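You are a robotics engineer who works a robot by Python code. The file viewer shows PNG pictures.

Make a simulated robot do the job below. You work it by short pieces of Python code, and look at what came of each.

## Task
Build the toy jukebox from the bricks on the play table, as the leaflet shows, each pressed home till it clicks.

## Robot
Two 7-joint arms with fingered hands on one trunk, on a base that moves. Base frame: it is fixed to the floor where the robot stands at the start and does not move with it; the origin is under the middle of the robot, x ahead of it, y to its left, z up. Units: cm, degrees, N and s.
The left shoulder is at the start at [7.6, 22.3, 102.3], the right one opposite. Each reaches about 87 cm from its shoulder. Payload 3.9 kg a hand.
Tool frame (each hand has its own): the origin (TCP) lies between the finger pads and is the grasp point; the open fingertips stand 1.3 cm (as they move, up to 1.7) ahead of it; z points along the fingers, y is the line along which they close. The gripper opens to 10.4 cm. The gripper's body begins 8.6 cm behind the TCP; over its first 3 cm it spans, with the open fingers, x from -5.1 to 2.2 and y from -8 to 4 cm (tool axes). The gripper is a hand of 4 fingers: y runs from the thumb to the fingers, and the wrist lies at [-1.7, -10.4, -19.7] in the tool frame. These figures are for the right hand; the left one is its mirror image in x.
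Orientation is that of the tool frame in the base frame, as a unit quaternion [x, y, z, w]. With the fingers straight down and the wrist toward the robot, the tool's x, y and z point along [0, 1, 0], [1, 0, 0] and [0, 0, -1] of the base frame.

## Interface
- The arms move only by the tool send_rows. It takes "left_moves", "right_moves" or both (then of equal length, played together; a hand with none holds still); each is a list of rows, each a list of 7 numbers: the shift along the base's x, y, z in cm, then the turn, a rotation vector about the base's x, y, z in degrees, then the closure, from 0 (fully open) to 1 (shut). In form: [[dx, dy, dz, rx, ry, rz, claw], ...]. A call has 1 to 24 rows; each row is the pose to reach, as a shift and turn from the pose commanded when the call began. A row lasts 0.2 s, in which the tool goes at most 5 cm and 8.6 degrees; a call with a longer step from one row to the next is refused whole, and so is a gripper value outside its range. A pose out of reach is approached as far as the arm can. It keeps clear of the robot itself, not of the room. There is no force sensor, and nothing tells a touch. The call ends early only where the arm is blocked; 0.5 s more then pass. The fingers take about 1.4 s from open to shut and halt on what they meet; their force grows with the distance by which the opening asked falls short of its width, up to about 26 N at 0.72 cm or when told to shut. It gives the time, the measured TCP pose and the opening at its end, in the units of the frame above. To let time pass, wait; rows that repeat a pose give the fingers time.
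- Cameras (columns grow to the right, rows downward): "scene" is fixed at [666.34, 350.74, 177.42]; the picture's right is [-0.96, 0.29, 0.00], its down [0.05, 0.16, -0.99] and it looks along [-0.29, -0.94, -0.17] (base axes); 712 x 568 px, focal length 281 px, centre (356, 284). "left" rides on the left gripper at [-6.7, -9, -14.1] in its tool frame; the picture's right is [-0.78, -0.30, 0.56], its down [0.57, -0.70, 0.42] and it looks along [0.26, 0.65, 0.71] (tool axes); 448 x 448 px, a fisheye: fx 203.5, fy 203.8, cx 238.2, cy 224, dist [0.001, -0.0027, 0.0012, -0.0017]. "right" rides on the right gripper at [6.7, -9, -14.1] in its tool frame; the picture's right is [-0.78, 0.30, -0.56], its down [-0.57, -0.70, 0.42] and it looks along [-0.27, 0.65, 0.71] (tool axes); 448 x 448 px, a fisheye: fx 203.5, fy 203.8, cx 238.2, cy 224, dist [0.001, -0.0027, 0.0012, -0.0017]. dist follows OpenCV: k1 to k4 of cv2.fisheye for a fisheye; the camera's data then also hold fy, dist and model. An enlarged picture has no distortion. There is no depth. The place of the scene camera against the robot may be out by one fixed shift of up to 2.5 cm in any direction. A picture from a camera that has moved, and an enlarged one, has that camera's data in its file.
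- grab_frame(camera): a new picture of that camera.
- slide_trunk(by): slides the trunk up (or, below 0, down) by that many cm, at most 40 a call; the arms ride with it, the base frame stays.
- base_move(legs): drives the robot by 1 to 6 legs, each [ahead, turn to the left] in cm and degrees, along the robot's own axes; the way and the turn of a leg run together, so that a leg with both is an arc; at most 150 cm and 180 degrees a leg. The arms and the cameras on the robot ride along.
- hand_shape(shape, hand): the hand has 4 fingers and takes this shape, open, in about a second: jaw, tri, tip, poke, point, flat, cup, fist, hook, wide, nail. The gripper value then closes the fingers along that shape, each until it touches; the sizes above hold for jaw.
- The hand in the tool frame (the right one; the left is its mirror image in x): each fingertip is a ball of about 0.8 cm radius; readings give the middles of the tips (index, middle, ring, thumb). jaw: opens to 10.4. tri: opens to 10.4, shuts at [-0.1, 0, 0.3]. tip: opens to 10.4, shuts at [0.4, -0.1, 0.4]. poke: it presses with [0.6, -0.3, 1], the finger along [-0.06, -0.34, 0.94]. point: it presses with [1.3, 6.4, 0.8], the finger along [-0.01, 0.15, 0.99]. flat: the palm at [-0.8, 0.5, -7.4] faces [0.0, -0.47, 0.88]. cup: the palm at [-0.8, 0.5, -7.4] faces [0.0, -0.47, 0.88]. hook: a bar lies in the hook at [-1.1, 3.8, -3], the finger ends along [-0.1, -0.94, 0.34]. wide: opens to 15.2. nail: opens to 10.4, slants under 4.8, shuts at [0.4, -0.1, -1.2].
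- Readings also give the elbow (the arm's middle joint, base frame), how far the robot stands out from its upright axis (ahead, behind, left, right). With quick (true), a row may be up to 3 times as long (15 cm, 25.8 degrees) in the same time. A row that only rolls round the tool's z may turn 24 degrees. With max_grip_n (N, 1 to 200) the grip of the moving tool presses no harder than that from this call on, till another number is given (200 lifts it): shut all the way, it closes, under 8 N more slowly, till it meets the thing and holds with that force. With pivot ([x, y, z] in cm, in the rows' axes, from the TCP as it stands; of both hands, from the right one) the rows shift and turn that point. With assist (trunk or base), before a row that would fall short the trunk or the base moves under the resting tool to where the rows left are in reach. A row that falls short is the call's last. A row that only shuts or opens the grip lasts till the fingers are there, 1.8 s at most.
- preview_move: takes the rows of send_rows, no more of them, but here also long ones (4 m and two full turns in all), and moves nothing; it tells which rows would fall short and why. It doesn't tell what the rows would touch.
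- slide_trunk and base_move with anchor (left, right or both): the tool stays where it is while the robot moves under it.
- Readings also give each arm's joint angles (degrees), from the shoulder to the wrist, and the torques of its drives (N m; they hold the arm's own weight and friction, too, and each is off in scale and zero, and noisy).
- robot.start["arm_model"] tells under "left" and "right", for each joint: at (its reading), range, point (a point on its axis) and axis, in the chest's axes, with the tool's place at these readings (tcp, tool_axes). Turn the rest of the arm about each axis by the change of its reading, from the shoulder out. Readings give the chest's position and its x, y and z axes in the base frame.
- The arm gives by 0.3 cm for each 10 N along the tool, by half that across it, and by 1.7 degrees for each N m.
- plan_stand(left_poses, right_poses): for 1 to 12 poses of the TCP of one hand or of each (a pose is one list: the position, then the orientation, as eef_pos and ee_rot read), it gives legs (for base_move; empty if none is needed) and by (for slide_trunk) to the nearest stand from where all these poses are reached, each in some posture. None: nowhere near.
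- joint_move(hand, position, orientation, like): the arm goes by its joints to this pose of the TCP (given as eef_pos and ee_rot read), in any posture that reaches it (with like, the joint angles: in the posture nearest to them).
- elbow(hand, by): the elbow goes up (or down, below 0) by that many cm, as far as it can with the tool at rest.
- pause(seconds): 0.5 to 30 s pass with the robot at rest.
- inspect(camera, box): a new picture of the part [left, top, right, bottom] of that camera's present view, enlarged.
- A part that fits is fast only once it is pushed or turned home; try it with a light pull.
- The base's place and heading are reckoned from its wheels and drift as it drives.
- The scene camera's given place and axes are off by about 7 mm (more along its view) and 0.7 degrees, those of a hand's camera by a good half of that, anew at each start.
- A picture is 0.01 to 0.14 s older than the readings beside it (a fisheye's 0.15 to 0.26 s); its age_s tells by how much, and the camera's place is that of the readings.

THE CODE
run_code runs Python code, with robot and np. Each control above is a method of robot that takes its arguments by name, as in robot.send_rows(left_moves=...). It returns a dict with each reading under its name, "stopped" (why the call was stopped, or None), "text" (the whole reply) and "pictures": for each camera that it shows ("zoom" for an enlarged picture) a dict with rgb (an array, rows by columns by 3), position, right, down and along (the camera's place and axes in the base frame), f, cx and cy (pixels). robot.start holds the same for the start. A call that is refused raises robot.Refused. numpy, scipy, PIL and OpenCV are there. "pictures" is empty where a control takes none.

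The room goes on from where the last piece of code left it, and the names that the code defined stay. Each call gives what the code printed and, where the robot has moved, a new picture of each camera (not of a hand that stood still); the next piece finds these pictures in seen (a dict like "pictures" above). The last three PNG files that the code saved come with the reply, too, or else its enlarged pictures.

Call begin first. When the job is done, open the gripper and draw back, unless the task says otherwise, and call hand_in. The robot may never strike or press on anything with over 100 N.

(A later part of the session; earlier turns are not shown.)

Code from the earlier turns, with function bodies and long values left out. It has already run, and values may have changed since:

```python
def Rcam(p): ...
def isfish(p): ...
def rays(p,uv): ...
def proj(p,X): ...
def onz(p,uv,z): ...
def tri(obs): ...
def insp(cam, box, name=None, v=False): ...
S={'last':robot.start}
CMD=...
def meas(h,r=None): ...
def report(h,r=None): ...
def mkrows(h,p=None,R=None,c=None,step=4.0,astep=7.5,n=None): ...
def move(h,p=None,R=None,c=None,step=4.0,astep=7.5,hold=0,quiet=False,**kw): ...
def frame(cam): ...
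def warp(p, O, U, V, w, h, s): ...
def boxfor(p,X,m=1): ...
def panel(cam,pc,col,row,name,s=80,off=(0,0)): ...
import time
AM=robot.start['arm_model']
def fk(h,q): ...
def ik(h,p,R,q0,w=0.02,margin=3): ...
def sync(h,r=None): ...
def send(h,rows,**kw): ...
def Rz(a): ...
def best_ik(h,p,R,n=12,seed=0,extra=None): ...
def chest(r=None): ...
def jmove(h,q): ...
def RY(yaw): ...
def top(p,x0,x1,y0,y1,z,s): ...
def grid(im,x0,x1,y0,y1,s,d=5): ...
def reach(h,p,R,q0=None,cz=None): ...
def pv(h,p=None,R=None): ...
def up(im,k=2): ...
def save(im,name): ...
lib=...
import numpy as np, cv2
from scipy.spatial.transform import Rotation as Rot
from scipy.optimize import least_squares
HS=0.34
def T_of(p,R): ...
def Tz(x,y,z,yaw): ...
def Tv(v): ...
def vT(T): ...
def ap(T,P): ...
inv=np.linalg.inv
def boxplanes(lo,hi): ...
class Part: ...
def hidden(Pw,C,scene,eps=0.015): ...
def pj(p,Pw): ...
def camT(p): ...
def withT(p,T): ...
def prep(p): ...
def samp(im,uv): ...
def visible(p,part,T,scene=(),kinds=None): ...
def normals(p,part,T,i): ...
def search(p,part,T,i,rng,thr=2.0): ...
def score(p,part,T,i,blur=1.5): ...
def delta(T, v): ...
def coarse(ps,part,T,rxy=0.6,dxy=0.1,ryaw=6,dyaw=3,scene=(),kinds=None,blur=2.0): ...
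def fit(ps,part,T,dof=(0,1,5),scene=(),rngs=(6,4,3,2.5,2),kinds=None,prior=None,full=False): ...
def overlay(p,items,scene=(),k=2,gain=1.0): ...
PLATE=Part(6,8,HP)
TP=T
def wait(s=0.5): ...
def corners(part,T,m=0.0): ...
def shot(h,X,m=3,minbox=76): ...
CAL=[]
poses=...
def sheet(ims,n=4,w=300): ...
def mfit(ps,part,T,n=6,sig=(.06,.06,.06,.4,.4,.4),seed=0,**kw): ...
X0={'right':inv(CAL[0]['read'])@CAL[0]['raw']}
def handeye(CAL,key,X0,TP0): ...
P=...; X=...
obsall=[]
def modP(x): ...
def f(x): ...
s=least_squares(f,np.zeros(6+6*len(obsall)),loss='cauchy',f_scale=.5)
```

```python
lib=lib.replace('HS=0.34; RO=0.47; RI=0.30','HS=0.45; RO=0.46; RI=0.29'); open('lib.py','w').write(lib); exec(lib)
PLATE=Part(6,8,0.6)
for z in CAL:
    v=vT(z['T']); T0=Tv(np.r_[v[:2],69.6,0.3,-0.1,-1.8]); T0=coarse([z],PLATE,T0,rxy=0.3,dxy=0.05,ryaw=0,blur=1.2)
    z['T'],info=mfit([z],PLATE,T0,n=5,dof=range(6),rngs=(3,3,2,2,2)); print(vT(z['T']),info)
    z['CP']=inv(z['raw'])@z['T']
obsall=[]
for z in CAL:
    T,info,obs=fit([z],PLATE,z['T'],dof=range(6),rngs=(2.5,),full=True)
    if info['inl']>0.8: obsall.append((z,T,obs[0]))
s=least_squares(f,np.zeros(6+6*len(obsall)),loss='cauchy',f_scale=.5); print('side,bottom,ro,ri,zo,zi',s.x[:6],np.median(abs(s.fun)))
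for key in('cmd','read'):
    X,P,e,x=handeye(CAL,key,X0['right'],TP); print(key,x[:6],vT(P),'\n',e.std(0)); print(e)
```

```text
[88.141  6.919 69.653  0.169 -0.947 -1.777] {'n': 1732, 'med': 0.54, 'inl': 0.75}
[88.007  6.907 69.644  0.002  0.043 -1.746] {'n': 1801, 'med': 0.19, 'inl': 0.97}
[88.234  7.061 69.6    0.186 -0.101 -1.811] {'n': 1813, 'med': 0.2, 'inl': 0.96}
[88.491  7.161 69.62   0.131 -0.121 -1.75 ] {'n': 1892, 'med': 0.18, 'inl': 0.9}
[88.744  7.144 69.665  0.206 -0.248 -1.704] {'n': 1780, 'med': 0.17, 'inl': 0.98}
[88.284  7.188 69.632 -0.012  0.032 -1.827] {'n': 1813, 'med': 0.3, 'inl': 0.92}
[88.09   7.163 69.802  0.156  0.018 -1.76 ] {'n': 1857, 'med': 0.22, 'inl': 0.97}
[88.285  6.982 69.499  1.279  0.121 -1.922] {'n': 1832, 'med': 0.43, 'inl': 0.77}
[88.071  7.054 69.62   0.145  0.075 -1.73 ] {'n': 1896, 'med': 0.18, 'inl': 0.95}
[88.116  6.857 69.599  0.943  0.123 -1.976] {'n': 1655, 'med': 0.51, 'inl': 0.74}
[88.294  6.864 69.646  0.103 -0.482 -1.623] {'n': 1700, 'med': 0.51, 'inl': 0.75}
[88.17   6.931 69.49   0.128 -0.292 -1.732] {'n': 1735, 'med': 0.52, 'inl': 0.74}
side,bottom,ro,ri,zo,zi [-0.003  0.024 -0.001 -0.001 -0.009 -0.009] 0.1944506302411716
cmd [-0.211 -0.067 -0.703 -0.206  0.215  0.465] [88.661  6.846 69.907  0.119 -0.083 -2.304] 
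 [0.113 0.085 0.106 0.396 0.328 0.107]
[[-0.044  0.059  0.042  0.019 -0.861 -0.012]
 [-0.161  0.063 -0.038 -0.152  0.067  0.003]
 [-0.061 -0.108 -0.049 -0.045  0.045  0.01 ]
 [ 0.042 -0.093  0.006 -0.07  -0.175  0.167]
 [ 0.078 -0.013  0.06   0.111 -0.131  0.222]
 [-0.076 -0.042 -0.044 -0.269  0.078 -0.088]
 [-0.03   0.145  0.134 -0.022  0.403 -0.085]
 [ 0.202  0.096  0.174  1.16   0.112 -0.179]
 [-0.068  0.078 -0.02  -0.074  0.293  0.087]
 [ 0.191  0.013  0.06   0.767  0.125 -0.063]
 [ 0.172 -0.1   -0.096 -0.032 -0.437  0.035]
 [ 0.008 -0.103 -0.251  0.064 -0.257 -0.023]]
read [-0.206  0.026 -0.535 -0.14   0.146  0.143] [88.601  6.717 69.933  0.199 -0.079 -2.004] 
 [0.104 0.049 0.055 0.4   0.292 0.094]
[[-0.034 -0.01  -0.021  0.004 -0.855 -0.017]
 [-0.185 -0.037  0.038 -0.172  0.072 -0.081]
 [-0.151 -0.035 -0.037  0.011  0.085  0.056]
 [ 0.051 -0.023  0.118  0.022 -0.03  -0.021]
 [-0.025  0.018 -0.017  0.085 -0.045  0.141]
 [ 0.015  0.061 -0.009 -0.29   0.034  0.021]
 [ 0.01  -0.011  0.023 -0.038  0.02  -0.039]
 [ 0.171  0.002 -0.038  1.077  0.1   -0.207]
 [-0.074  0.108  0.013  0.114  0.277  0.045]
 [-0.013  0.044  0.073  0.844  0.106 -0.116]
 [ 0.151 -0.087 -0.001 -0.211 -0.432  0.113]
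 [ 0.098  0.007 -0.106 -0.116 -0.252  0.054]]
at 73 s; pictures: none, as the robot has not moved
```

```python
lib2=r'''
def gmap(p,blur):
    key='_g%g'%blur
    if key not in p:
        im=cv2.GaussianBlur(prep(p),(0,0),blur) if blur>0 else prep(p)
        gx=cv2.Sobel(im,cv2.CV_32F,1,0,ksize=3)/8; gy=cv2.Sobel(im,cv2.CV_32F,0,1,ksize=3)/8
        p[key]=np.dstack([(gx*gx).sum(2),(gx*gy).sum(2),(gy*gy).sum(2)])
    return p[key]
def cands(ps,part,T,rxy=0.4,dxy=0.04,yaws=(0,),zs=(0,),scene=(),kinds=None,blur=0.6,K=4,npts=300):
    idx=[visible(p,part,T,scene,kinds) for p in ps]; rng=np.random.default_rng(0)
    idx=[rng.permutation(i)[:npts] for i in idx]
    g=np.arange(-rxy,rxy+1e-6,dxy); G=np.array([[x,y,0] for x in g for y in g]); out=[]
    for yw in yaws:
      for dz in zs:
        Q=delta(T,np.array([0,0,dz,0,0,yw])); tot=np.zeros(len(G))
        for p,i in zip(ps,idx):
            if not len(i): continue
            _,t,n=normals(p,part,Q,i); uv=pj(p,ap(Q,part.P[i])[None]+G[:,None])
            M=samp(gmap(p,blur),uv)
            gn=np.sqrt(np.maximum(M[...,0]*n[:,0]**2+2*M[...,1]*n[:,0]*n[:,1]+M[...,2]*n[:,1]**2,0))
            tot+=np.sqrt(np.minimum(gn,25)).sum(1)
        A=tot.reshape(len(g),len(g)).astype(np.float32); pk=np.where((A>=cv2.dilate(A,np.ones((3,3),np.uint8))).ravel())[0]
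        for k in pk[np.argsort(-tot[pk])[:K]]: out.append((tot[k],delta(Q,np.r_[G[k],0,0,0])))
    out.sort(key=lambda t:-t[0]); return [o[1] for o in out[:K]]
def quality(ps,part,T,scene=(),kinds=None):
    s=0;N=0
    for p in ps:
        i=visible(p,part,T,scene,kinds)
        if not len(i): continue
        j,uv,n,w=search(p,part,T,i,2.0); e=((pj(p,ap(T,part.P[j]))-uv)*n).sum(1)
        s+=(w*np.exp(-0.5*(e/0.6)**2)).sum(); N+=len(i)
    return s/max(N,1)
def locate(ps,part,T,dof=(0,1,5),rxy=0.4,dxy=0.04,yaws=(0,),zs=(0,),K=4,scene=(),kinds=None,blur=0.6,rngs=(3,2.5,2,2),prior=None):
    best=None
    for Q in cands(ps,part,T,rxy,dxy,yaws,zs,scene,kinds,blur,K):
        Q,info=fit(ps,part,Q,dof=dof,scene=scene,rngs=rngs,kinds=kinds,prior=prior)
        info['q']=round(float(quality(ps,part,Q,scene,kinds)),3)
        if best is None or info['q']>best[1]['q']: best=(Q,info)
    return best
'''
open('lib2.py','w').write(lib2); exec(lib2)
t0=time.time()
for z in CAL:
    v=vT(z['T']); T0=Tv(np.r_[v[:2],69.62,0.14,0,-1.77])
    z['T'],info=locate([z],PLATE,T0,dof=range(6),rxy=0.3,zs=(-.1,0,.1)); print(vT(z['T']),info)
    z['CP']=inv(z['raw'])@z['T']
print(time.time()-t0)
for key in('cmd','read'):
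    X,P,e,x=handeye(CAL,key,X0['right'],TP); print(key,x[:6],vT(P),'\n',e.std(0)); print(e)
```

```text
[87.969  6.938 69.695  0.053  0.062 -1.742] {'n': 1811, 'med': 0.19, 'inl': 0.97, 'q': 0.829}
[88.007  6.907 69.644  0.006  0.042 -1.748] {'n': 1801, 'med': 0.19, 'inl': 0.97, 'q': 0.831}
[88.233  7.061 69.599  0.184 -0.098 -1.808] {'n': 1813, 'med': 0.2, 'inl': 0.96, 'q': 0.819}
[88.491  7.161 69.62   0.131 -0.122 -1.749] {'n': 1892, 'med': 0.18, 'inl': 0.9, 'q': 0.781}
[88.744  7.144 69.665  0.207 -0.246 -1.704] {'n': 1780, 'med': 0.17, 'inl': 0.98, 'q': 0.838}
[88.289  7.181 69.657 -0.234 -0.045 -1.801] {'n': 1814, 'med': 0.3, 'inl': 0.95, 'q': 0.763}
[88.09   7.163 69.801  0.157  0.019 -1.76 ] {'n': 1857, 'med': 0.23, 'inl': 0.97, 'q': 0.807}
[88.131  6.829 69.438  0.166 -0.069 -1.678] {'n': 1801, 'med': 0.17, 'inl': 0.97, 'q': 0.842}
[88.071  7.054 69.619  0.148  0.075 -1.73 ] {'n': 1895, 'med': 0.18, 'inl': 0.95, 'q': 0.829}
[87.978  6.731 69.618  0.091  0.17  -1.775] {'n': 1801, 'med': 0.17, 'inl': 0.97, 'q': 0.831}
[88.11   6.878 69.675  0.057  0.135 -1.607] {'n': 1812, 'med': 0.19, 'inl': 0.97, 'q': 0.829}
[88.05   6.915 69.638 -0.035  0.146 -1.717] {'n': 1807, 'med': 0.19, 'inl': 0.96, 'q': 0.829}
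15.504866361618042
cmd [-0.08  -0.081 -0.828 -0.108 -0.108  0.263] [88.696  6.722 70.053 -0.085 -0.111 -1.923] 
 [0.081 0.083 0.072 0.163 0.117 0.089]
[[-0.148  0.135  0.069  0.008  0.013 -0.022]
 [-0.097  0.144 -0.042 -0.067 -0.072 -0.043]
 [-0.02  -0.071 -0.059 -0.014 -0.037 -0.033]
 [ 0.034 -0.086 -0.007 -0.067 -0.178  0.123]
 [ 0.019 -0.007  0.048  0.123 -0.042  0.177]
 [-0.064 -0.024 -0.005 -0.535 -0.016 -0.141]
 [ 0.007  0.134  0.09   0.056  0.314 -0.112]
 [ 0.123  0.015  0.117  0.11  -0.09   0.046]
 [-0.006  0.09  -0.046 -0.03   0.115  0.   ]
 [ 0.139 -0.011  0.068  0.059  0.023  0.092]
 [ 0.072 -0.056 -0.089  0.018  0.044  0.006]
 [-0.042 -0.062 -0.117 -0.008  0.047 -0.053]]
read [-0.095 -0.054 -0.706 -0.101 -0.082  0.062] [88.591  6.592 70.143  0.    -0.078 -1.788] 
 [0.075 0.05  0.051 0.179 0.07  0.061]
[[-0.12   0.035  0.002 -0.013  0.031 -0.019]
 [-0.104  0.006  0.027 -0.088 -0.055 -0.122]
 [-0.103 -0.02  -0.053  0.054  0.011  0.019]
 [ 0.046 -0.019  0.1    0.052 -0.035 -0.059]
 [-0.078  0.04  -0.034  0.131  0.024  0.102]
 [ 0.017  0.073  0.016 -0.508 -0.072 -0.022]
 [ 0.067 -0.034 -0.019  0.031 -0.048 -0.058]
 [ 0.1   -0.094 -0.096  0.027 -0.131  0.017]
 [-0.006  0.081 -0.028  0.171  0.142 -0.024]
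 [-0.037 -0.02   0.075  0.121  0.011  0.044]
 [ 0.064 -0.066  0.003 -0.165  0.061  0.089]
 [ 0.065  0.018  0.023 -0.191  0.064  0.03 ]]
at 73 s; pictures: none, as the robot has not moved
```

```python
Xc,Pc,_,_=handeye(CAL,'cmd',X0['right'],TP); Xr,Pr,_,_=handeye(CAL,'read',X0['right'],TP)
XC={'right':Xr@Tv(vT(inv(Xr)@Xc)/2)}; TP=Pr.copy()
TP=Tz(88.62,6.63,70.08,-1.8)
def fixcam(z):
    h=z['h']; Tt=z['raw']@inv(X0[h]); z['tool']=Tt
    z.update(withT(z,Tt@XC[h])); return z
def camfix(z,part,T,**kw):
    # true camera pose from a known part
    Q,info=locate([z],part,T,dof=range(6),**kw)
    return T@inv(Q)@camT(z),info
base=CMD['right']['p'].copy(); prev=None
for d in([0,0,0],[.05,0,0],[.1,0,0],[.15,0,0],[.1,0,0],[.05,0,0],[0,0,0],[0,.05,0],[0,.1,0],[0,.05,0],[0,0,0],[0,0,-.1],[0,0,-.2],[0,0,-1],[0,0,-2],[0,0,-1],[0,0,0]):
    r=move('right',base+d,quiet=True); wait()
    z=fixcam(shot('right',corners(PLATE,TP)))
    C,info=camfix(z,PLATE,TP,rxy=0.24,zs=(-.1,0,.1),K=2)
    Tt=C@inv(XC['right'])
    # point of the plate in tool coords, less sensitive to tilt noise
    rel=-(z['cmd'][:3,:3]@ap(inv(Tt),TP[:3,3]))+TP[:3,3]
    print(d,'vis',rel-base,'read',z['read'][:3,3]-base,info['q'],vT(Tt@inv(z['cmd']))[3:])
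```

```text
[0, 0, 0] vis [ 0.011 -0.081  0.203] read [ 0.064 -0.068  0.311] 0.835 [0.025 0.067 0.108]
[0.05, 0, 0] vis [ 0.002 -0.076  0.207] read [ 0.054 -0.068  0.311] 0.836 [0.024 0.084 0.115]
[0.1, 0, 0] vis [ 0.026 -0.089  0.165] read [ 0.044 -0.148  0.221] 0.834 [0.034 0.09  0.136]
[0.15, 0, 0] vis [ 0.118 -0.102  0.122] read [ 0.154 -0.148  0.091] 0.837 [0.012 0.096 0.123]
[0.1, 0, 0] vis [-0.003 -0.158  0.107] read [-0.096 -0.158  0.211] 0.836 [0.029 0.083 0.111]
[0.05, 0, 0] vis [-0.11  -0.119  0.098] read [-0.196 -0.118  0.221] 0.835 [0.028 0.084 0.119]
[0, 0, 0] vis [-0.105 -0.122  0.095] read [-0.196 -0.118  0.211] 0.834 [0.015 0.09  0.119]
[0, 0.05, 0] vis [-0.098 -0.047  0.078] read [-0.116 -0.058  0.141] 0.834 [0.03  0.104 0.125]
[0, 0.1, 0] vis [-0.056  0.056  0.055] read [-0.136  0.042  0.081] 0.84 [0.024 0.093 0.108]
[0, 0.05, 0] vis [-0.066  0.056  0.057] read [-0.146  0.042  0.081] 0.838 [0.03  0.096 0.115]
[0, 0, 0] vis [ 0.005 -0.062  0.048] read [ 0.134 -0.068  0.181] 0.837 [0.017 0.079 0.114]
[0, 0, -0.1] vis [-0.002 -0.048 -0.065] read [ 0.024 -0.208  0.011] 0.837 [0.007 0.07  0.114]
[0, 0, -0.2] vis [-0.01  -0.039 -0.181] read [-0.046 -0.128 -0.089] 0.835 [0.026 0.074 0.112]
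[0, 0, -1] vis [ 0.041 -0.147 -0.923] read [-0.006 -0.118 -0.809] 0.835 [-0.005  0.07   0.12 ]
[0, 0, -2] vis [ 0.036 -0.067 -1.924] read [-0.026 -0.108 -1.879] 0.836 [-0.019  0.091  0.114]
[0, 0, -1] vis [ 0.02  -0.074 -0.958] read [ 0.034 -0.098 -0.939] 0.839 [0.015 0.062 0.124]
[0, 0, 0] vis [-0.026 -0.077  0.129] read [-0.126 -0.088  0.231] 0.833 [0.032 0.097 0.104]
at 89 s; pictures: scene, 181_zoom.png, 185_zoom.png, 189_zoom.png
```

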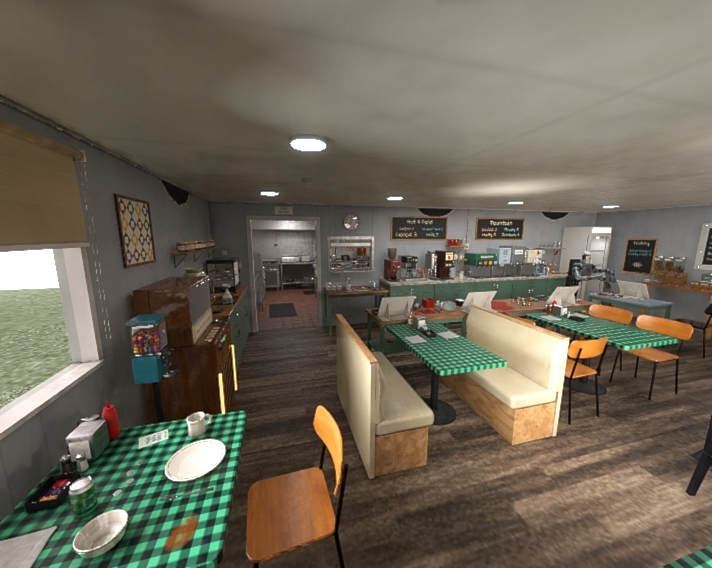

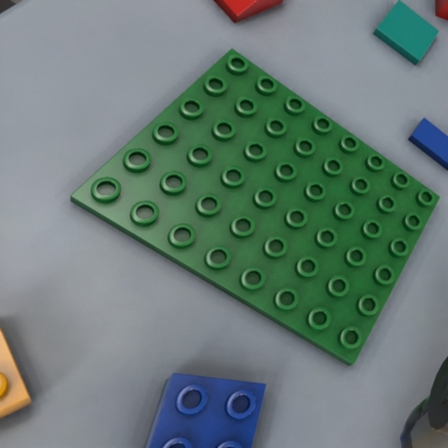

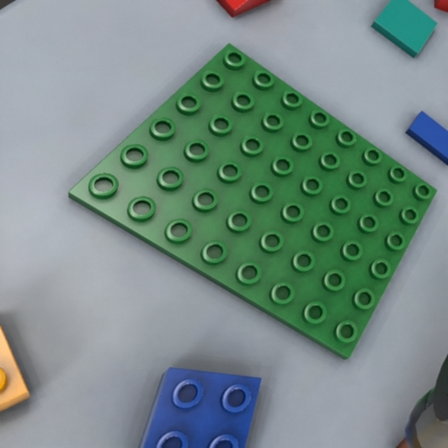

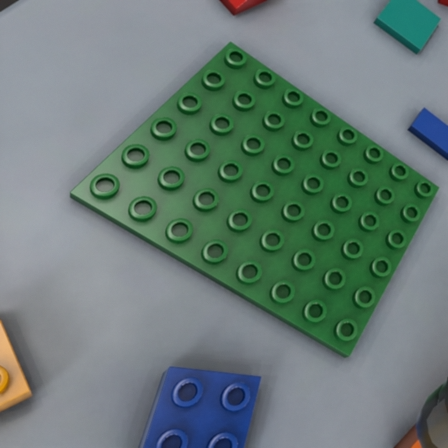

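```python
pl=frame('left'); 
X0['left']=inv(T_of(*meas('left')))@camT(pl); print(vT(X0['left']),vT(X0['right']))
# nominal mounts from the right one (mirror)
X0['right']=np.mean([inv(z['read'])@z['raw'] for z in CAL],0); X0['right']=T_of(X0['right'][:3,3],Rot.from_matrix(X0['right'][:3,:3]))
M=np.diag([-1,1,1,1.]); X0['left']=M@X0['right']@M; print(vT(X0['left']),vT(X0['right']))
XC['left']=X0['left'].copy()
def obs_pose(Cp,tgt,pix=(315,195),q0=None,zmin=79):
    c,A=chest(); rg=np.array(AM['left']['range']); mid=rg.mean(1); half=(rg[:,1]-rg[:,0])/2
    dcam=rays(dict(pl,right=[1,0,0],down=[0,1,0],along=[0,0,1]),pix)[0]
    def pose(q):
        p,R,pts=fk('left',q); return T_of(c+A@p,Rot.from_matrix(A)*R),c+pts@A.T
    def f(q):
        T,pts=pose(q); C=T@X0['left']; d=np.array(tgt)-C[:3,3]; d/=np.linalg.norm(d)
        return np.r_[(C[:3,3]-Cp)*.5,(C[:3,:3]@dcam-d)*15,((q-mid)/half)**4*1.5,min(0,T[2,3]-zmin),C[2,0]*1.0]
    s=least_squares(f,q0 if q0 is not None else [0,18,-10,125,0,-60,70],bounds=(rg[:,0],rg[:,1]))
    T,pts=pose(s.x); print('q',s.x.round(),'tcp',T[:3,3].round(1),'cam',(T@X0['left'])[:3,3].round(1),'elbow',pts[3].round(),'wrist',pts[5].round(),'z',T[:3,2].round(2))
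    return T,s.x
for Cp in([68,-14,86],[72,-18,84],[66,-8,88]):
    To,qo=obs_pose(np.array(Cp),[88.6,6.6,74])
```

```text
[  -6.903   -8.953  -14.182  -36.222  -46.867 -139.817] [  6.71   -9.01  -14.083 -36.032  47.008 139.811]
[  -6.73    -8.978  -14.024  -36.091  -47.008 -139.798] [  6.73   -8.978 -14.024 -36.091  47.008 139.798]
q [-11.  61. -41. 120. -54.  -9.  92.] tcp [71.8  2.  78.9] cam [ 68.  -14.   86.1] elbow [ 36. -36.  99.] wrist [ 59. -12.  90.] z [ 0.31  0.42 -0.85]
q [-15.  58. -46. 123. -71. -26.  97.] tcp [73.1 -0.8 78.9] cam [ 72.  -18.   84.1] elbow [ 37. -38.  98.] wrist [ 63. -18.  89.] z [ 0.2   0.57 -0.8 ]
q [ 14.  70. -57. 114. -31.  -2.  87.] tcp [72.2  6.1 78.9] cam [65.9 -8.  88.1] elbow [ 34. -27. 104.] wrist [57. -4. 92.] z [ 0.36  0.25 -0.9 ]
at 89 s; pictures: none, as the robot has not moved
```

```python
To,qo=obs_pose(np.array([68,-14,86]),[88.6,6.6,74])
r=robot.hand_shape(shape='fist',hand='left'); S['last']=r
OBS=(To[:3,3].copy(),Rot.from_matrix(To[:3,:3]))
pv('left',OBS[0]+[0,0,6],OBS[1])
r=move('left',OBS[0]+[0,0,6],OBS[1]); print(r['left_joint angles'],r['left_elbow'],r['left_fingertips'])
r=move('left',OBS[0],OBS[1]); wait()
z=fixcam(shot('left',corners(PLATE,TP)))
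T,info=locate([z],PLATE,TP,dof=range(6),rxy=1.0,dxy=0.05,zs=(-.4,-.2,0,.2,.4)); print(vT(T),info,z['f'])
save(overlay(z,[(PLATE,T)]),'a.png')
```

```text
q [-11.  61. -41. 120. -54.  -9.  92.] tcp [71.8  2.  78.9] cam [ 68.  -14.   86.1] elbow [ 36. -36.  99.] wrist [ 59. -12.  90.] z [ 0.31  0.42 -0.85]
['left hand would fall short: row 1, 2, 3, 4, 5 (row 1: joint 1, 4 at its end (1 is at the shoulder); short by 1.0 cm and 1.0 degrees; another posture of the arm reaches the last pose; with assist the robot looks for a place from which the rows are in reach)']
!! None ['left hand out of reach, approached as far as the arm can: row 1 (row 1: joint 1, 4 at its end (1 is at the shoulder); short by 1.0 cm and 1.0 degrees)']
left t 91.5 pos [52.47 -2.95 89.35] err [0. 0. 0.] rot err [0. 0. 0.] open 0.01 stopped short
[-66.1, 85.9, 43.4, 143.8, 84.8, -32.0, -7.8] [31.83, -42.5, 119.41] [[-0.8, -0.51, -5.61], [1.1, -0.72, -5.51], [2.92, -0.94, -6.04], [-2.06, 1.55, -1.89]]
!! None ['left hand out of reach, approached as far as the arm can: row 1 (row 1: joint 1, 4 at its end (1 is at the shoulder); short by 2.8 cm and 3.0 degrees)']
left t 92.0 pos [53.31 -2.75 88.75] err [0. 0. 0.] rot err [0. 0. 0.] open 0.01 stopped short
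[88.292  6.222 69.949  0.065  0.498 -1.436] {'n': 1812, 'med': 0.32, 'inl': 0.95, 'q': 0.777} 832.7
at 92 s; pictures: scene, left, a.png
```

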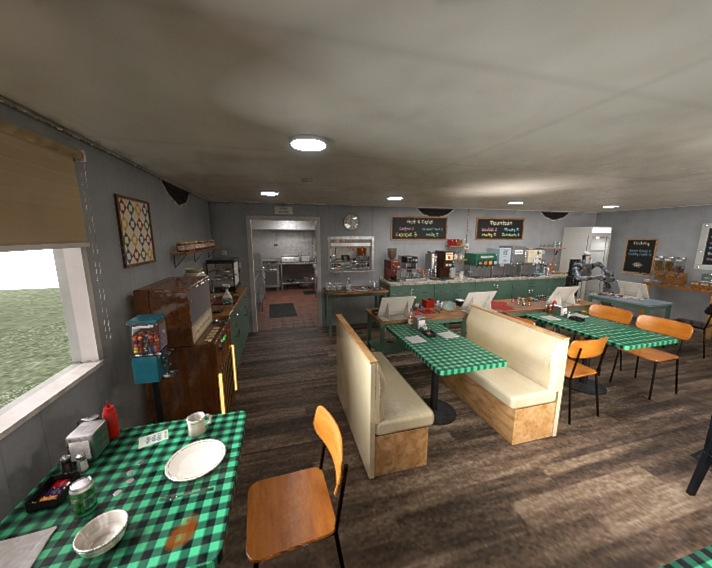

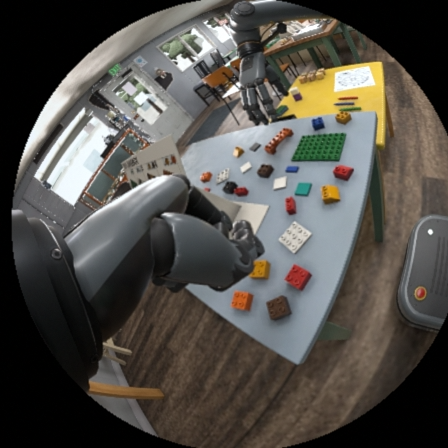

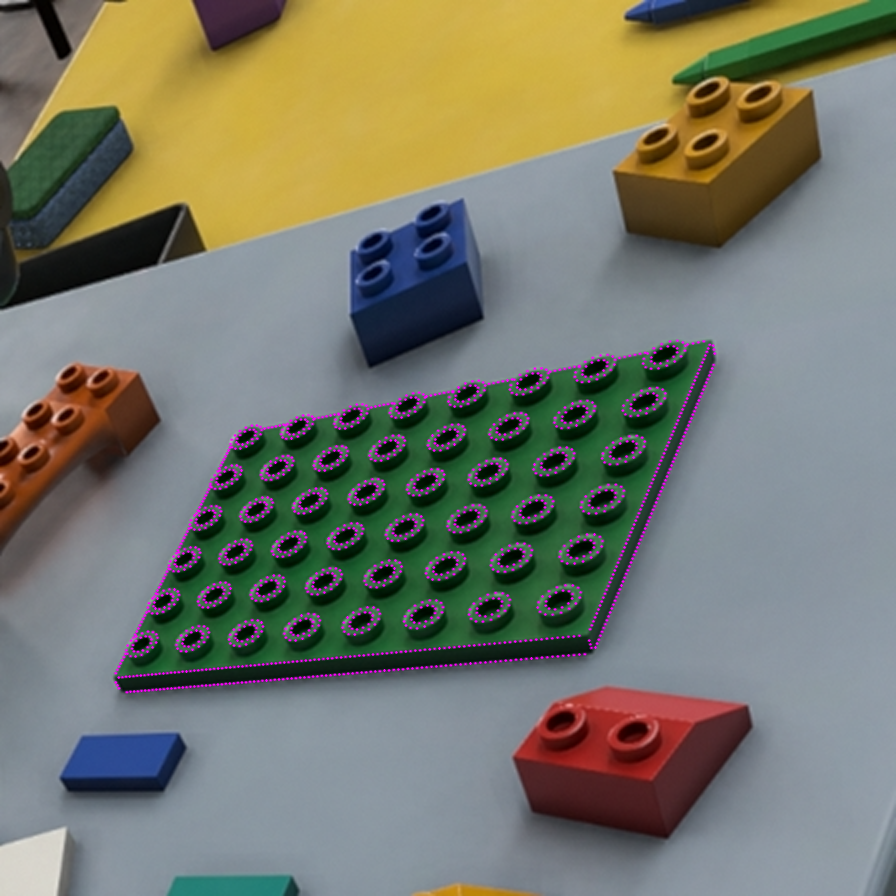

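```python
pv('left',[56,2,83],None)
r=move('left',[56,2,83]); print(r['left_joint angles'],r['left_elbow'])
r=robot.elbow(hand='left',by=-20); S['last']=r; print(r['left_joint angles'],r['left_elbow'],r['left_eef_pos'])
pv('left',OBS[0]+[0,0,1],OBS[1])
```

```text
['every row is in reach']
!! None ['left hand out of reach, approached as far as the arm can: row 2 (row 2: joint 1 at its end (1 is at the shoulder); short by 0.9 cm and 0.0 degrees)']
left t 93.9 pos [55.89  1.85 83.95] err [0. 0. 0.] rot err [0. 0. 0.] open 0.01 stopped short
[-65.2, 113.8, 23.2, 129.2, 25.5, -3.0, 55.2] [33.05, -30.11, 124.24]
[-64.7, 113.8, 22.7, 129.3, 25.9, -3.0, 54.9] [33.05, -30.11, 124.24] [55.86, 1.85, 83.92]
['left hand would fall short: row 1, 2, 3, 4, 5 (row 1: joint 1 at its end (1 is at the shoulder); short by 3.2 cm and 5.0 degrees; another posture of the arm reaches the last pose; with assist the robot looks for a place from which the rows are in reach)']
at 95 s; pictures: scene, left
```

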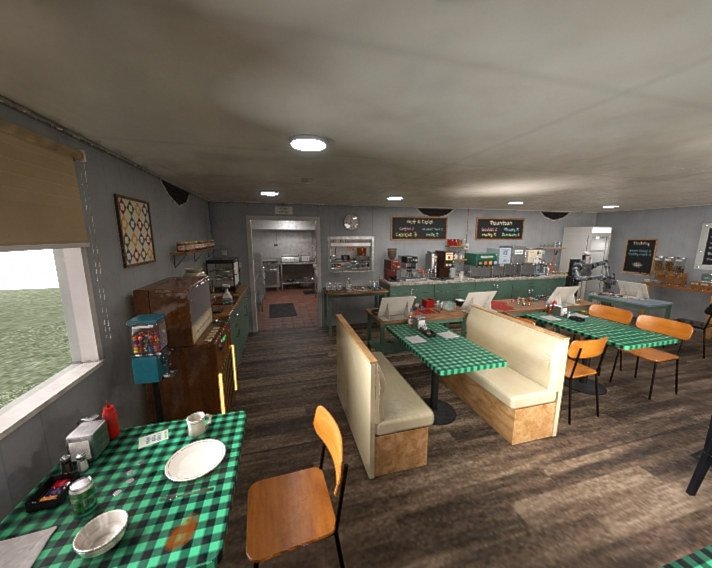

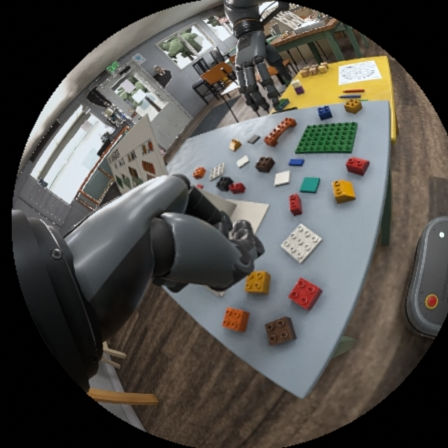

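```python
pv('left',[24,-2,88],None)
r=move('left',[24,-2,88]); print(r['left_joint angles'],r['left_elbow'])
c,A=chest()
o=best_ik('left',A.T@(np.array([24,0,90])-c),Rot.from_matrix(A.T)*CMD['left']['R'],n=8)
for k in o: print(round(k[0]),k[2].round(),(c+A@fk('left',k[2])[2][3]).round())
```

```text
['every row is in reach']
left t 97.5 pos [23.67 -2.17 87.77] err [-0.33 -0.17 -0.23] rot err [ 0.16  0.08 -0.25] open 0.01 stopped None
[-38.1, 78.6, 33.7, 89.1, 122.1, -66.6, -65.8] [31.9, -40.63, 111.89]
41 [-25.  76.  22.  69. -58.  73.  99.] [ 32. -38. 109.]
41 [-25.  76.  22.  69. -58.  73.  99.] [ 32. -38. 109.]
41 [-25.  76.  22.  69. -58.  73.  99.] [ 32. -38. 109.]
12 [103.  49. 135.  92.  89.  92.  28.] [ 46.  -8. 125.]
16 [  94.   44.  128.   69.  -78.  -99. -130.] [ 47.  -7. 121.]
16 [  94.   44.  128.   69.  -78.  -99. -130.] [ 47.  -7. 121.]
13 [ -45.  133.  -15.   72. -151.  -62. -110.] [ 37. -24. 129.]
13 [ -45.  133.  -15.   72. -151.  -62. -110.] [ 37. -24. 129.]
at 97 s; pictures: scene, left
```

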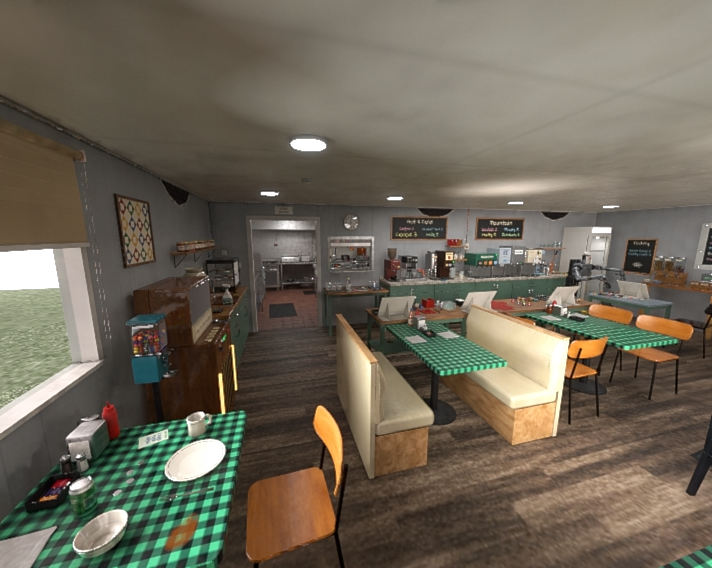

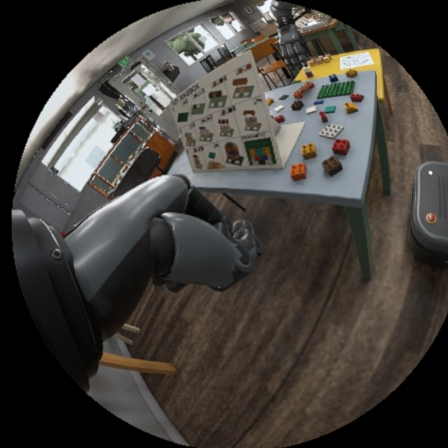

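```python
r=robot.elbow(hand='left',by=-20); S['last']=r; print(r['left_joint angles'],r['left_elbow'],r['left_eef_pos'])
pv('left',[40,2,80],OBS[1])
def pvpath(h,wps):
    C=CMD[h]; rows=[]
    for p,R in wps:
        rows.append([float(x) for x in list(np.array(p)-C['p'])+list((R*C['R'].inv()).as_rotvec(degrees=True))+[C['c']]])
    t=robot.preview_move(**{h+'_moves':rows})['text']
    print([l for l in t.split('\n') if 'fingertips' not in l]); return 'every row' in t
pvpath('left',[([40,2,80],OBS[1]),(OBS[0],OBS[1])])
```

```text
[5.6, 36.2, 52.9, 92.3, 65.8, -112.0, -62.8] [41.16, -29.11, 93.72] [23.66, -2.08, 87.78]
['every row is in reach']
['every row is in reach']
at 99 s; pictures: scene, left
```

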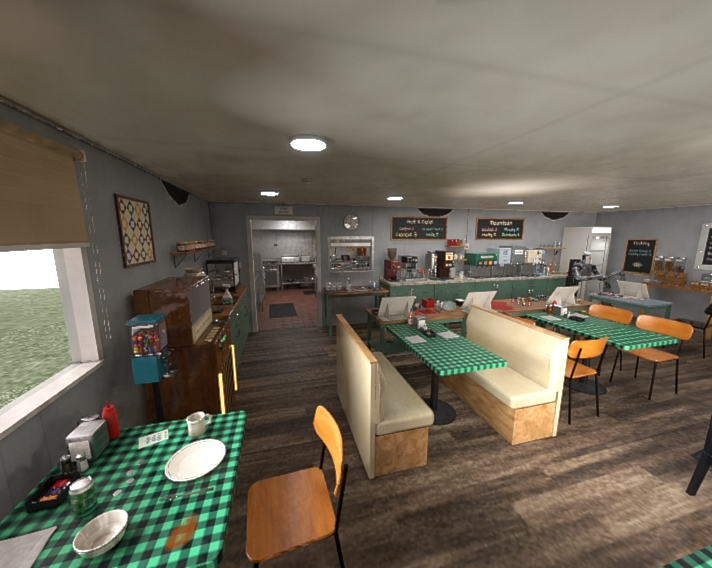

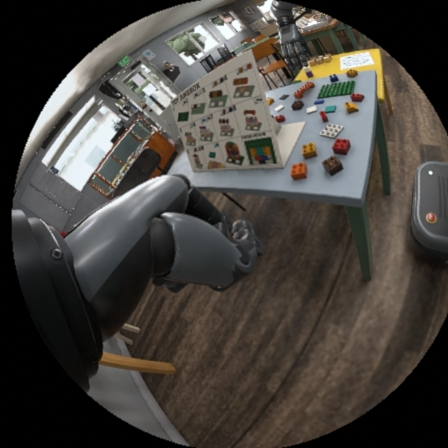

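```python
CALL=[]
def lshot():
    wait(); z=shot('left',corners(PLATE,TP))
    T,info=locate([z],PLATE,Tz(88.3,6.3,70,-1.5),dof=range(6),rxy=0.8,dxy=0.05,zs=(-.3,-.15,0,.15,.3),K=3); print('  ',vT(T),info,z['f'],S['last']['left_joint angles'])
    z['T']=T; z['CP']=inv(z['raw'])@T; CALL.append(z); return z
for p,R in(([40,2,80],OBS[1]),([58,2,79.5],OBS[1]),(OBS[0],OBS[1]),(OBS[0]+[3,2,2],Rz(-20)*OBS[1]),(OBS[0]+[4,3,4],Rot.from_rotvec([-12,0,0],degrees=True)*OBS[1]),(OBS[0]+[2,1,1],Rot.from_rotvec([0,12,0],degrees=True)*OBS[1]),(OBS[0],OBS[1])):
    r=move('left',p,R)
    if r['stopped']: break
    z=lshot()
save(overlay(z,[(PLATE,z['T'])]),'a.png')
```

```text
left t 100.6 pos [39.61  1.91 80.15] err [-0.39 -0.09  0.15] rot err [0.21 0.16 0.02] open 9.58 stopped None
   [88.389  6.32  69.561 -0.135  0.691 -1.188] {'n': 1766, 'med': 0.42, 'inl': 0.82, 'q': 0.653} 519.9 [-8.2, 11.6, 45.9, 108.4, 80.9, -88.0, -67.9]
left t 102.6 pos [57.92  1.89 79.6 ] err [-0.08 -0.11  0.1 ] rot err [ 0.04  0.37 -0.08] open 9.58 stopped None
   [88.222  6.178 69.645 -0.028  0.468 -1.443] {'n': 1774, 'med': 0.38, 'inl': 0.9, 'q': 0.725} 714.1 [-29.2, 12.9, 10.9, 131.4, 69.9, -56.1, -54.8]
left t 104.4 pos [71.79  2.   78.83] err [-0.02 -0.04 -0.11] rot err [ 0.01  0.26 -0.11] open 9.58 stopped None
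   [88.265  6.014 69.808  0.     0.458 -1.289] {'n': 1784, 'med': 0.3, 'inl': 0.94, 'q': 0.778} 754.7 [-30.4, 11.7, -16.9, 133.8, 39.2, -40.9, -38.6]
left t 106.0 pos [74.75  3.98 80.91] err [-0.06 -0.06 -0.03] rot err [ 0.17  0.17 -0.11] open 9.58 stopped None
   [88.016  6.172 69.818  0.102  0.373 -1.332] {'n': 1792, 'med': 0.24, 'inl': 0.97, 'q': 0.831} 888.5 [-14.7, 24.3, -14.3, 128.8, 62.3, -50.5, -44.5]
left t 107.6 pos [75.66  4.99 82.92] err [-0.15 -0.05 -0.02] rot err [ 0.18 -0.05  0.16] open 9.58 stopped None
   [88.369  6.059 69.948  0.039  0.516 -1.418] {'n': 1830, 'med': 0.21, 'inl': 0.97, 'q': 0.843} 648.1 [-15.1, 12.3, -21.9, 133.0, 24.5, -57.5, -11.4]
left t 109.2 pos [73.72  2.93 79.8 ] err [-0.09 -0.11 -0.14] rot err [ 0.18  0.28 -0.18] open 9.58 stopped None
   [88.302  6.106 70.007  0.085  0.342 -1.393] {'n': 1795, 'med': 0.24, 'inl': 0.97, 'q': 0.822} 765.5 [-24.4, 15.7, -27.5, 133.3, 12.0, -43.7, -21.4]
left t 110.5 pos [71.57  2.01 78.83] err [-0.24 -0.03 -0.11] rot err [ 0.02  0.29 -0.21] open 9.58 stopped None
   [88.264  6.11  69.849  0.014  0.458 -1.361] {'n': 1785, 'med': 0.29, 'inl': 0.94, 'q': 0.78} 749.1 [-27.9, 25.3, -21.8, 133.3, 33.2, -31.1, -23.4]
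at 111 s; pictures: scene, left, a.png
```

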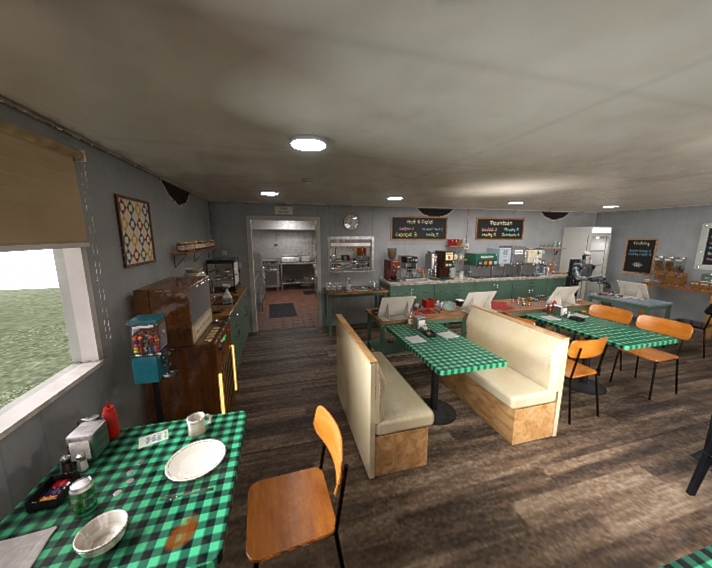

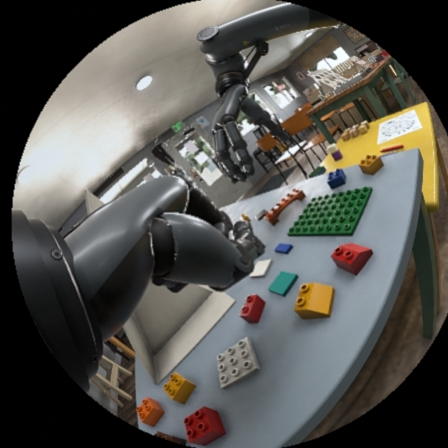

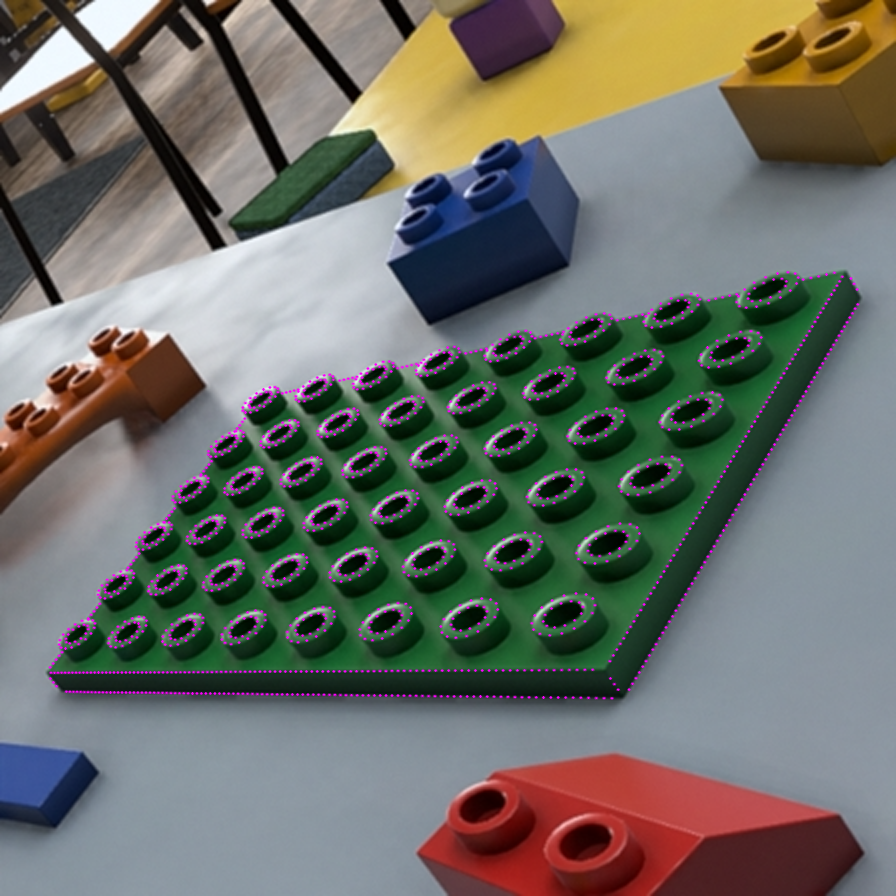

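```python
def res(x):
    out=[]
    for z in CALL:
        Q=z['raw']@Tv(x)@z['CP']; out.append(np.r_[Q[:3,3]-TP[:3,3],Rot.from_matrix(Q[:3,:3]@TP[:3,:3].T).as_rotvec(degrees=True)])
    return np.array(out)
s=least_squares(lambda x:np.r_[(res(x)/[.07,.07,.07,.12,.12,.12]).ravel(),x/.5],np.zeros(6),loss='soft_l1'); print(s.x,'\n',res(s.x))
XC['left']=X0['left']@Tv(s.x)
r=move('right',[88,6,80],RY(178))
ims=[]
for shp,cs in(('tri',(0.5,0.6,0.7)),('tip',(0.5,0.6,0.7,0.85)),('nail',(0.4,0.5,0.55,0.6,0.65,0.7,0.75,0.8,0.85,0.9))):
    r=robot.hand_shape(shape=shp,hand='right'); S['last']=r; CMD['right']['c']=0
    for c in cs:
        r=move('right',c=c,quiet=True); print(shp,c,r['right_opening'],r['right_fingertips'])
        if c in(0.7,0.85) or (shp,c)==('nail',0.55):
            p=CMD['right']['p']; X=[p+[a,b,d] for a in(-3.5,3.5) for b in(-2,3) for d in(-2,3)]
            ims.append(shot('left',X)['rgb']); ims.append(shot('right',X)['rgb'])
save(sheet(ims,4,330),'a.png')
```

```text
[-0.352 -0.054  0.627  0.499  0.288 -0.274] 
 [[ 0.111 -0.014 -0.002 -0.111  0.247  0.157]
 [-0.061 -0.009 -0.063 -0.008  0.022 -0.098]
 [-0.027 -0.063 -0.007  0.02   0.012  0.055]
 [-0.061 -0.027 -0.034 -0.032 -0.053  0.013]
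 [ 0.098  0.051 -0.022  0.063 -0.015  0.028]
 [ 0.032  0.029  0.123  0.007 -0.105 -0.042]
 [-0.028  0.031  0.035  0.033  0.011 -0.016]]
right t 111.8 pos [87.99  5.87 80.11] err [-0.01 -0.13  0.11] rot err [-0.16  0.    0.06] open 10.36 stopped None
tri 0.5 5.12 [[0.99, 3.22, 0.41], [-1.17, 3.3, 0.4], [-2.94, -0.69, -5.46], [0.02, -3.39, 0.34]]
tri 0.6 4.11 [[0.89, 2.74, 0.49], [-1.18, 2.8, 0.47], [-2.94, -0.69, -5.46], [-0.02, -2.79, 0.19]]
tri 0.7 3.1 [[0.87, 2.15, 0.29], [-1.12, 2.23, 0.32], [-2.94, -0.69, -5.46], [0.01, -2.15, 0.25]]
tip 0.5 5.09 [[1.03, 3.2, 0.36], [-1.12, -0.28, -4.61], [-2.94, -0.69, -5.46], [-0.01, -3.59, 0.29]]
tip 0.6 4.11 [[0.89, 2.56, 0.35], [-1.12, -0.28, -4.61], [-2.94, -0.69, -5.46], [0.02, -2.94, 0.32]]
tip 0.7 2.98 [[0.9, 2.1, 0.42], [-1.12, -0.28, -4.61], [-2.94, -0.69, -5.46], [0.05, -2.27, 0.33]]
tip 0.85 1.43 [[0.78, 1.38, 0.4], [-1.12, -0.28, -4.61], [-2.94, -0.69, -5.46], [0.06, -1.54, 0.33]]
nail 0.4 6.65 [[1.03, 3.23, 0.05], [-1.13, -0.29, -4.77], [-3.0, -0.71, -5.5], [0.09, -3.4, -0.11]]
nail 0.5 5.16 [[0.91, 3.16, -0.99], [-1.1, -0.37, -4.66], [-3.07, -0.73, -5.44], [0.13, -3.4, -0.96]]
nail 0.55 4.55 [[0.95, 2.88, -1.22], [-1.1, -0.37, -4.66], [-3.07, -0.73, -5.44], [0.11, -3.14, -1.31]]
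nail 0.6 4.13 [[1.09, 2.83, -1.3], [-1.07, -0.26, -4.52], [-3.07, -0.73, -5.44], [0.08, -2.98, -1.36]]
nail 0.65 3.56 [[0.96, 2.43, -1.08], [-1.1, -0.32, -4.51], [-3.07, -0.73, -5.44], [0.08, -2.61, -1.42]]
nail 0.7 3.03 [[0.97, 2.23, -1.23], [-1.1, -0.32, -4.51], [-3.07, -0.73, -5.44], [0.09, -2.41, -1.3]]
nail 0.75 2.46 [[0.89, 1.81, -1.35], [-1.1, -0.32, -4.51], [-3.07, -0.73, -5.44], [0.11, -2.07, -1.26]]
nail 0.8 2.03 [[0.97, 1.69, -1.3], [-1.18, -0.25, -4.67], [-3.07, -0.73, -5.44], [0.01, -1.78, -1.33]]
nail 0.85 1.46 [[0.78, 1.31, -1.11], [-1.18, -0.25, -4.67], [-3.07, -0.73, -5.44], [0.12, -1.52, -1.46]]
nail 0.9 0.92 [[0.84, 1.09, -1.31], [-1.18, -0.25, -4.67], [-3.07, -0.73, -5.44], [0.12, -1.29, -1.37]]
at 132 s; pictures: scene, right, a.png
```

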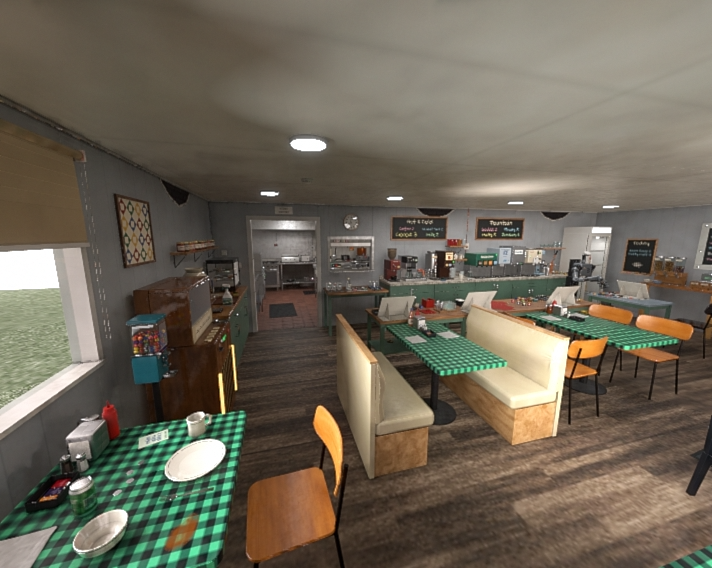

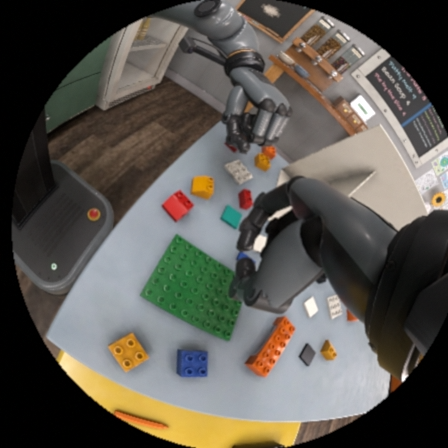

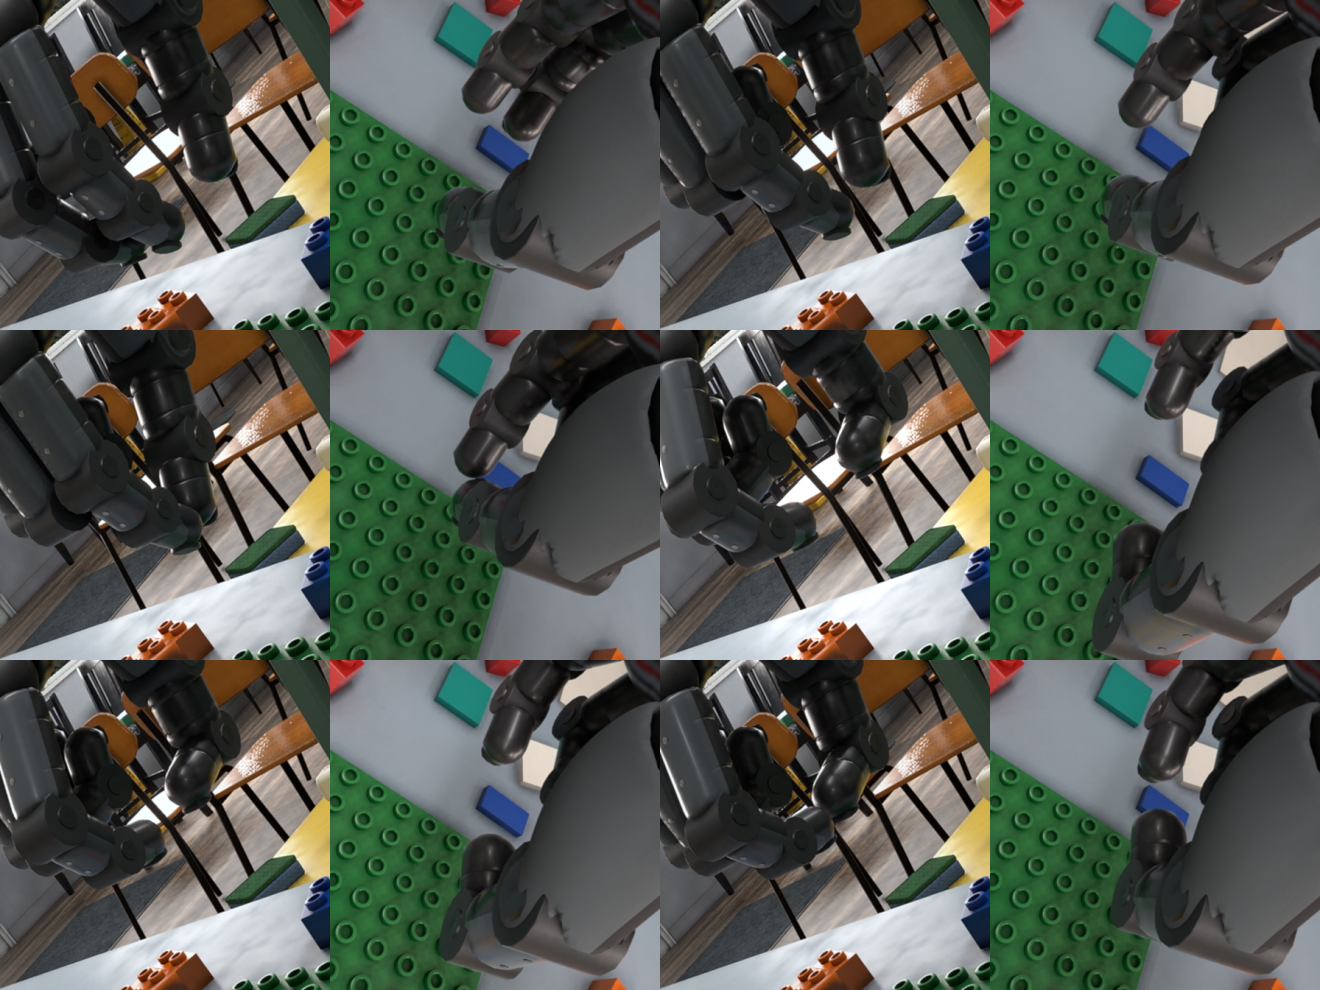

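```python
def gam(im,g=1.8): return (255*(im/255.)**(1/g)).astype(np.uint8)
r=move('right',[88,6,76],RY(135),c=0.7); wait()
def sideview(x=0.45,g=2.0,s=90):
    T=T_of(CMD['right']['p'],CMD['right']['R'])
    X=ap(T,[[x,y,zz] for y in(-4,4) for zz in(-3,2)])
    z=fixcam(shot('left',X))
    im=gam(warp(z,ap(T,[x,5,-4]),-T[:3,1],T[:3,2],10,6.5,s),g).copy()
    for y in range(-4,5): cv2.line(im,((5-y)*s,0),((5-y)*s,10),(255,255,0)); cv2.putText(im,str(y),((5-y)*s,24),0,.4,(255,255,0))
    for zz in range(-3,3): cv2.line(im,(0,(zz+4)*s),(10*s,(zz+4)*s),(255,255,0) if zz==0 else (120,120,0)); cv2.putText(im,str(zz),(4,(zz+4)*s),0,.4,(255,255,0))
    return im
a=sideview(); 
r=robot.hand_shape(shape='tri',hand='right'); S['last']=r; CMD['right']['c']=0; r=move('right',c=0.7); wait()
b=sideview(); save(np.vstack([a,b]),'a.png')
```

```text
right t 133.4 pos [87.86  5.75 76.02] err [-0.14 -0.25  0.02] rot err [-0.04  0.11  0.18] open 3.07 stopped None
right t 136.6 pos [87.85  5.77 76.03] err [-0.15 -0.23  0.03] rot err [-0.04  0.11  0.18] open 2.9 stopped None
at 137 s; pictures: scene, right, a.png
```

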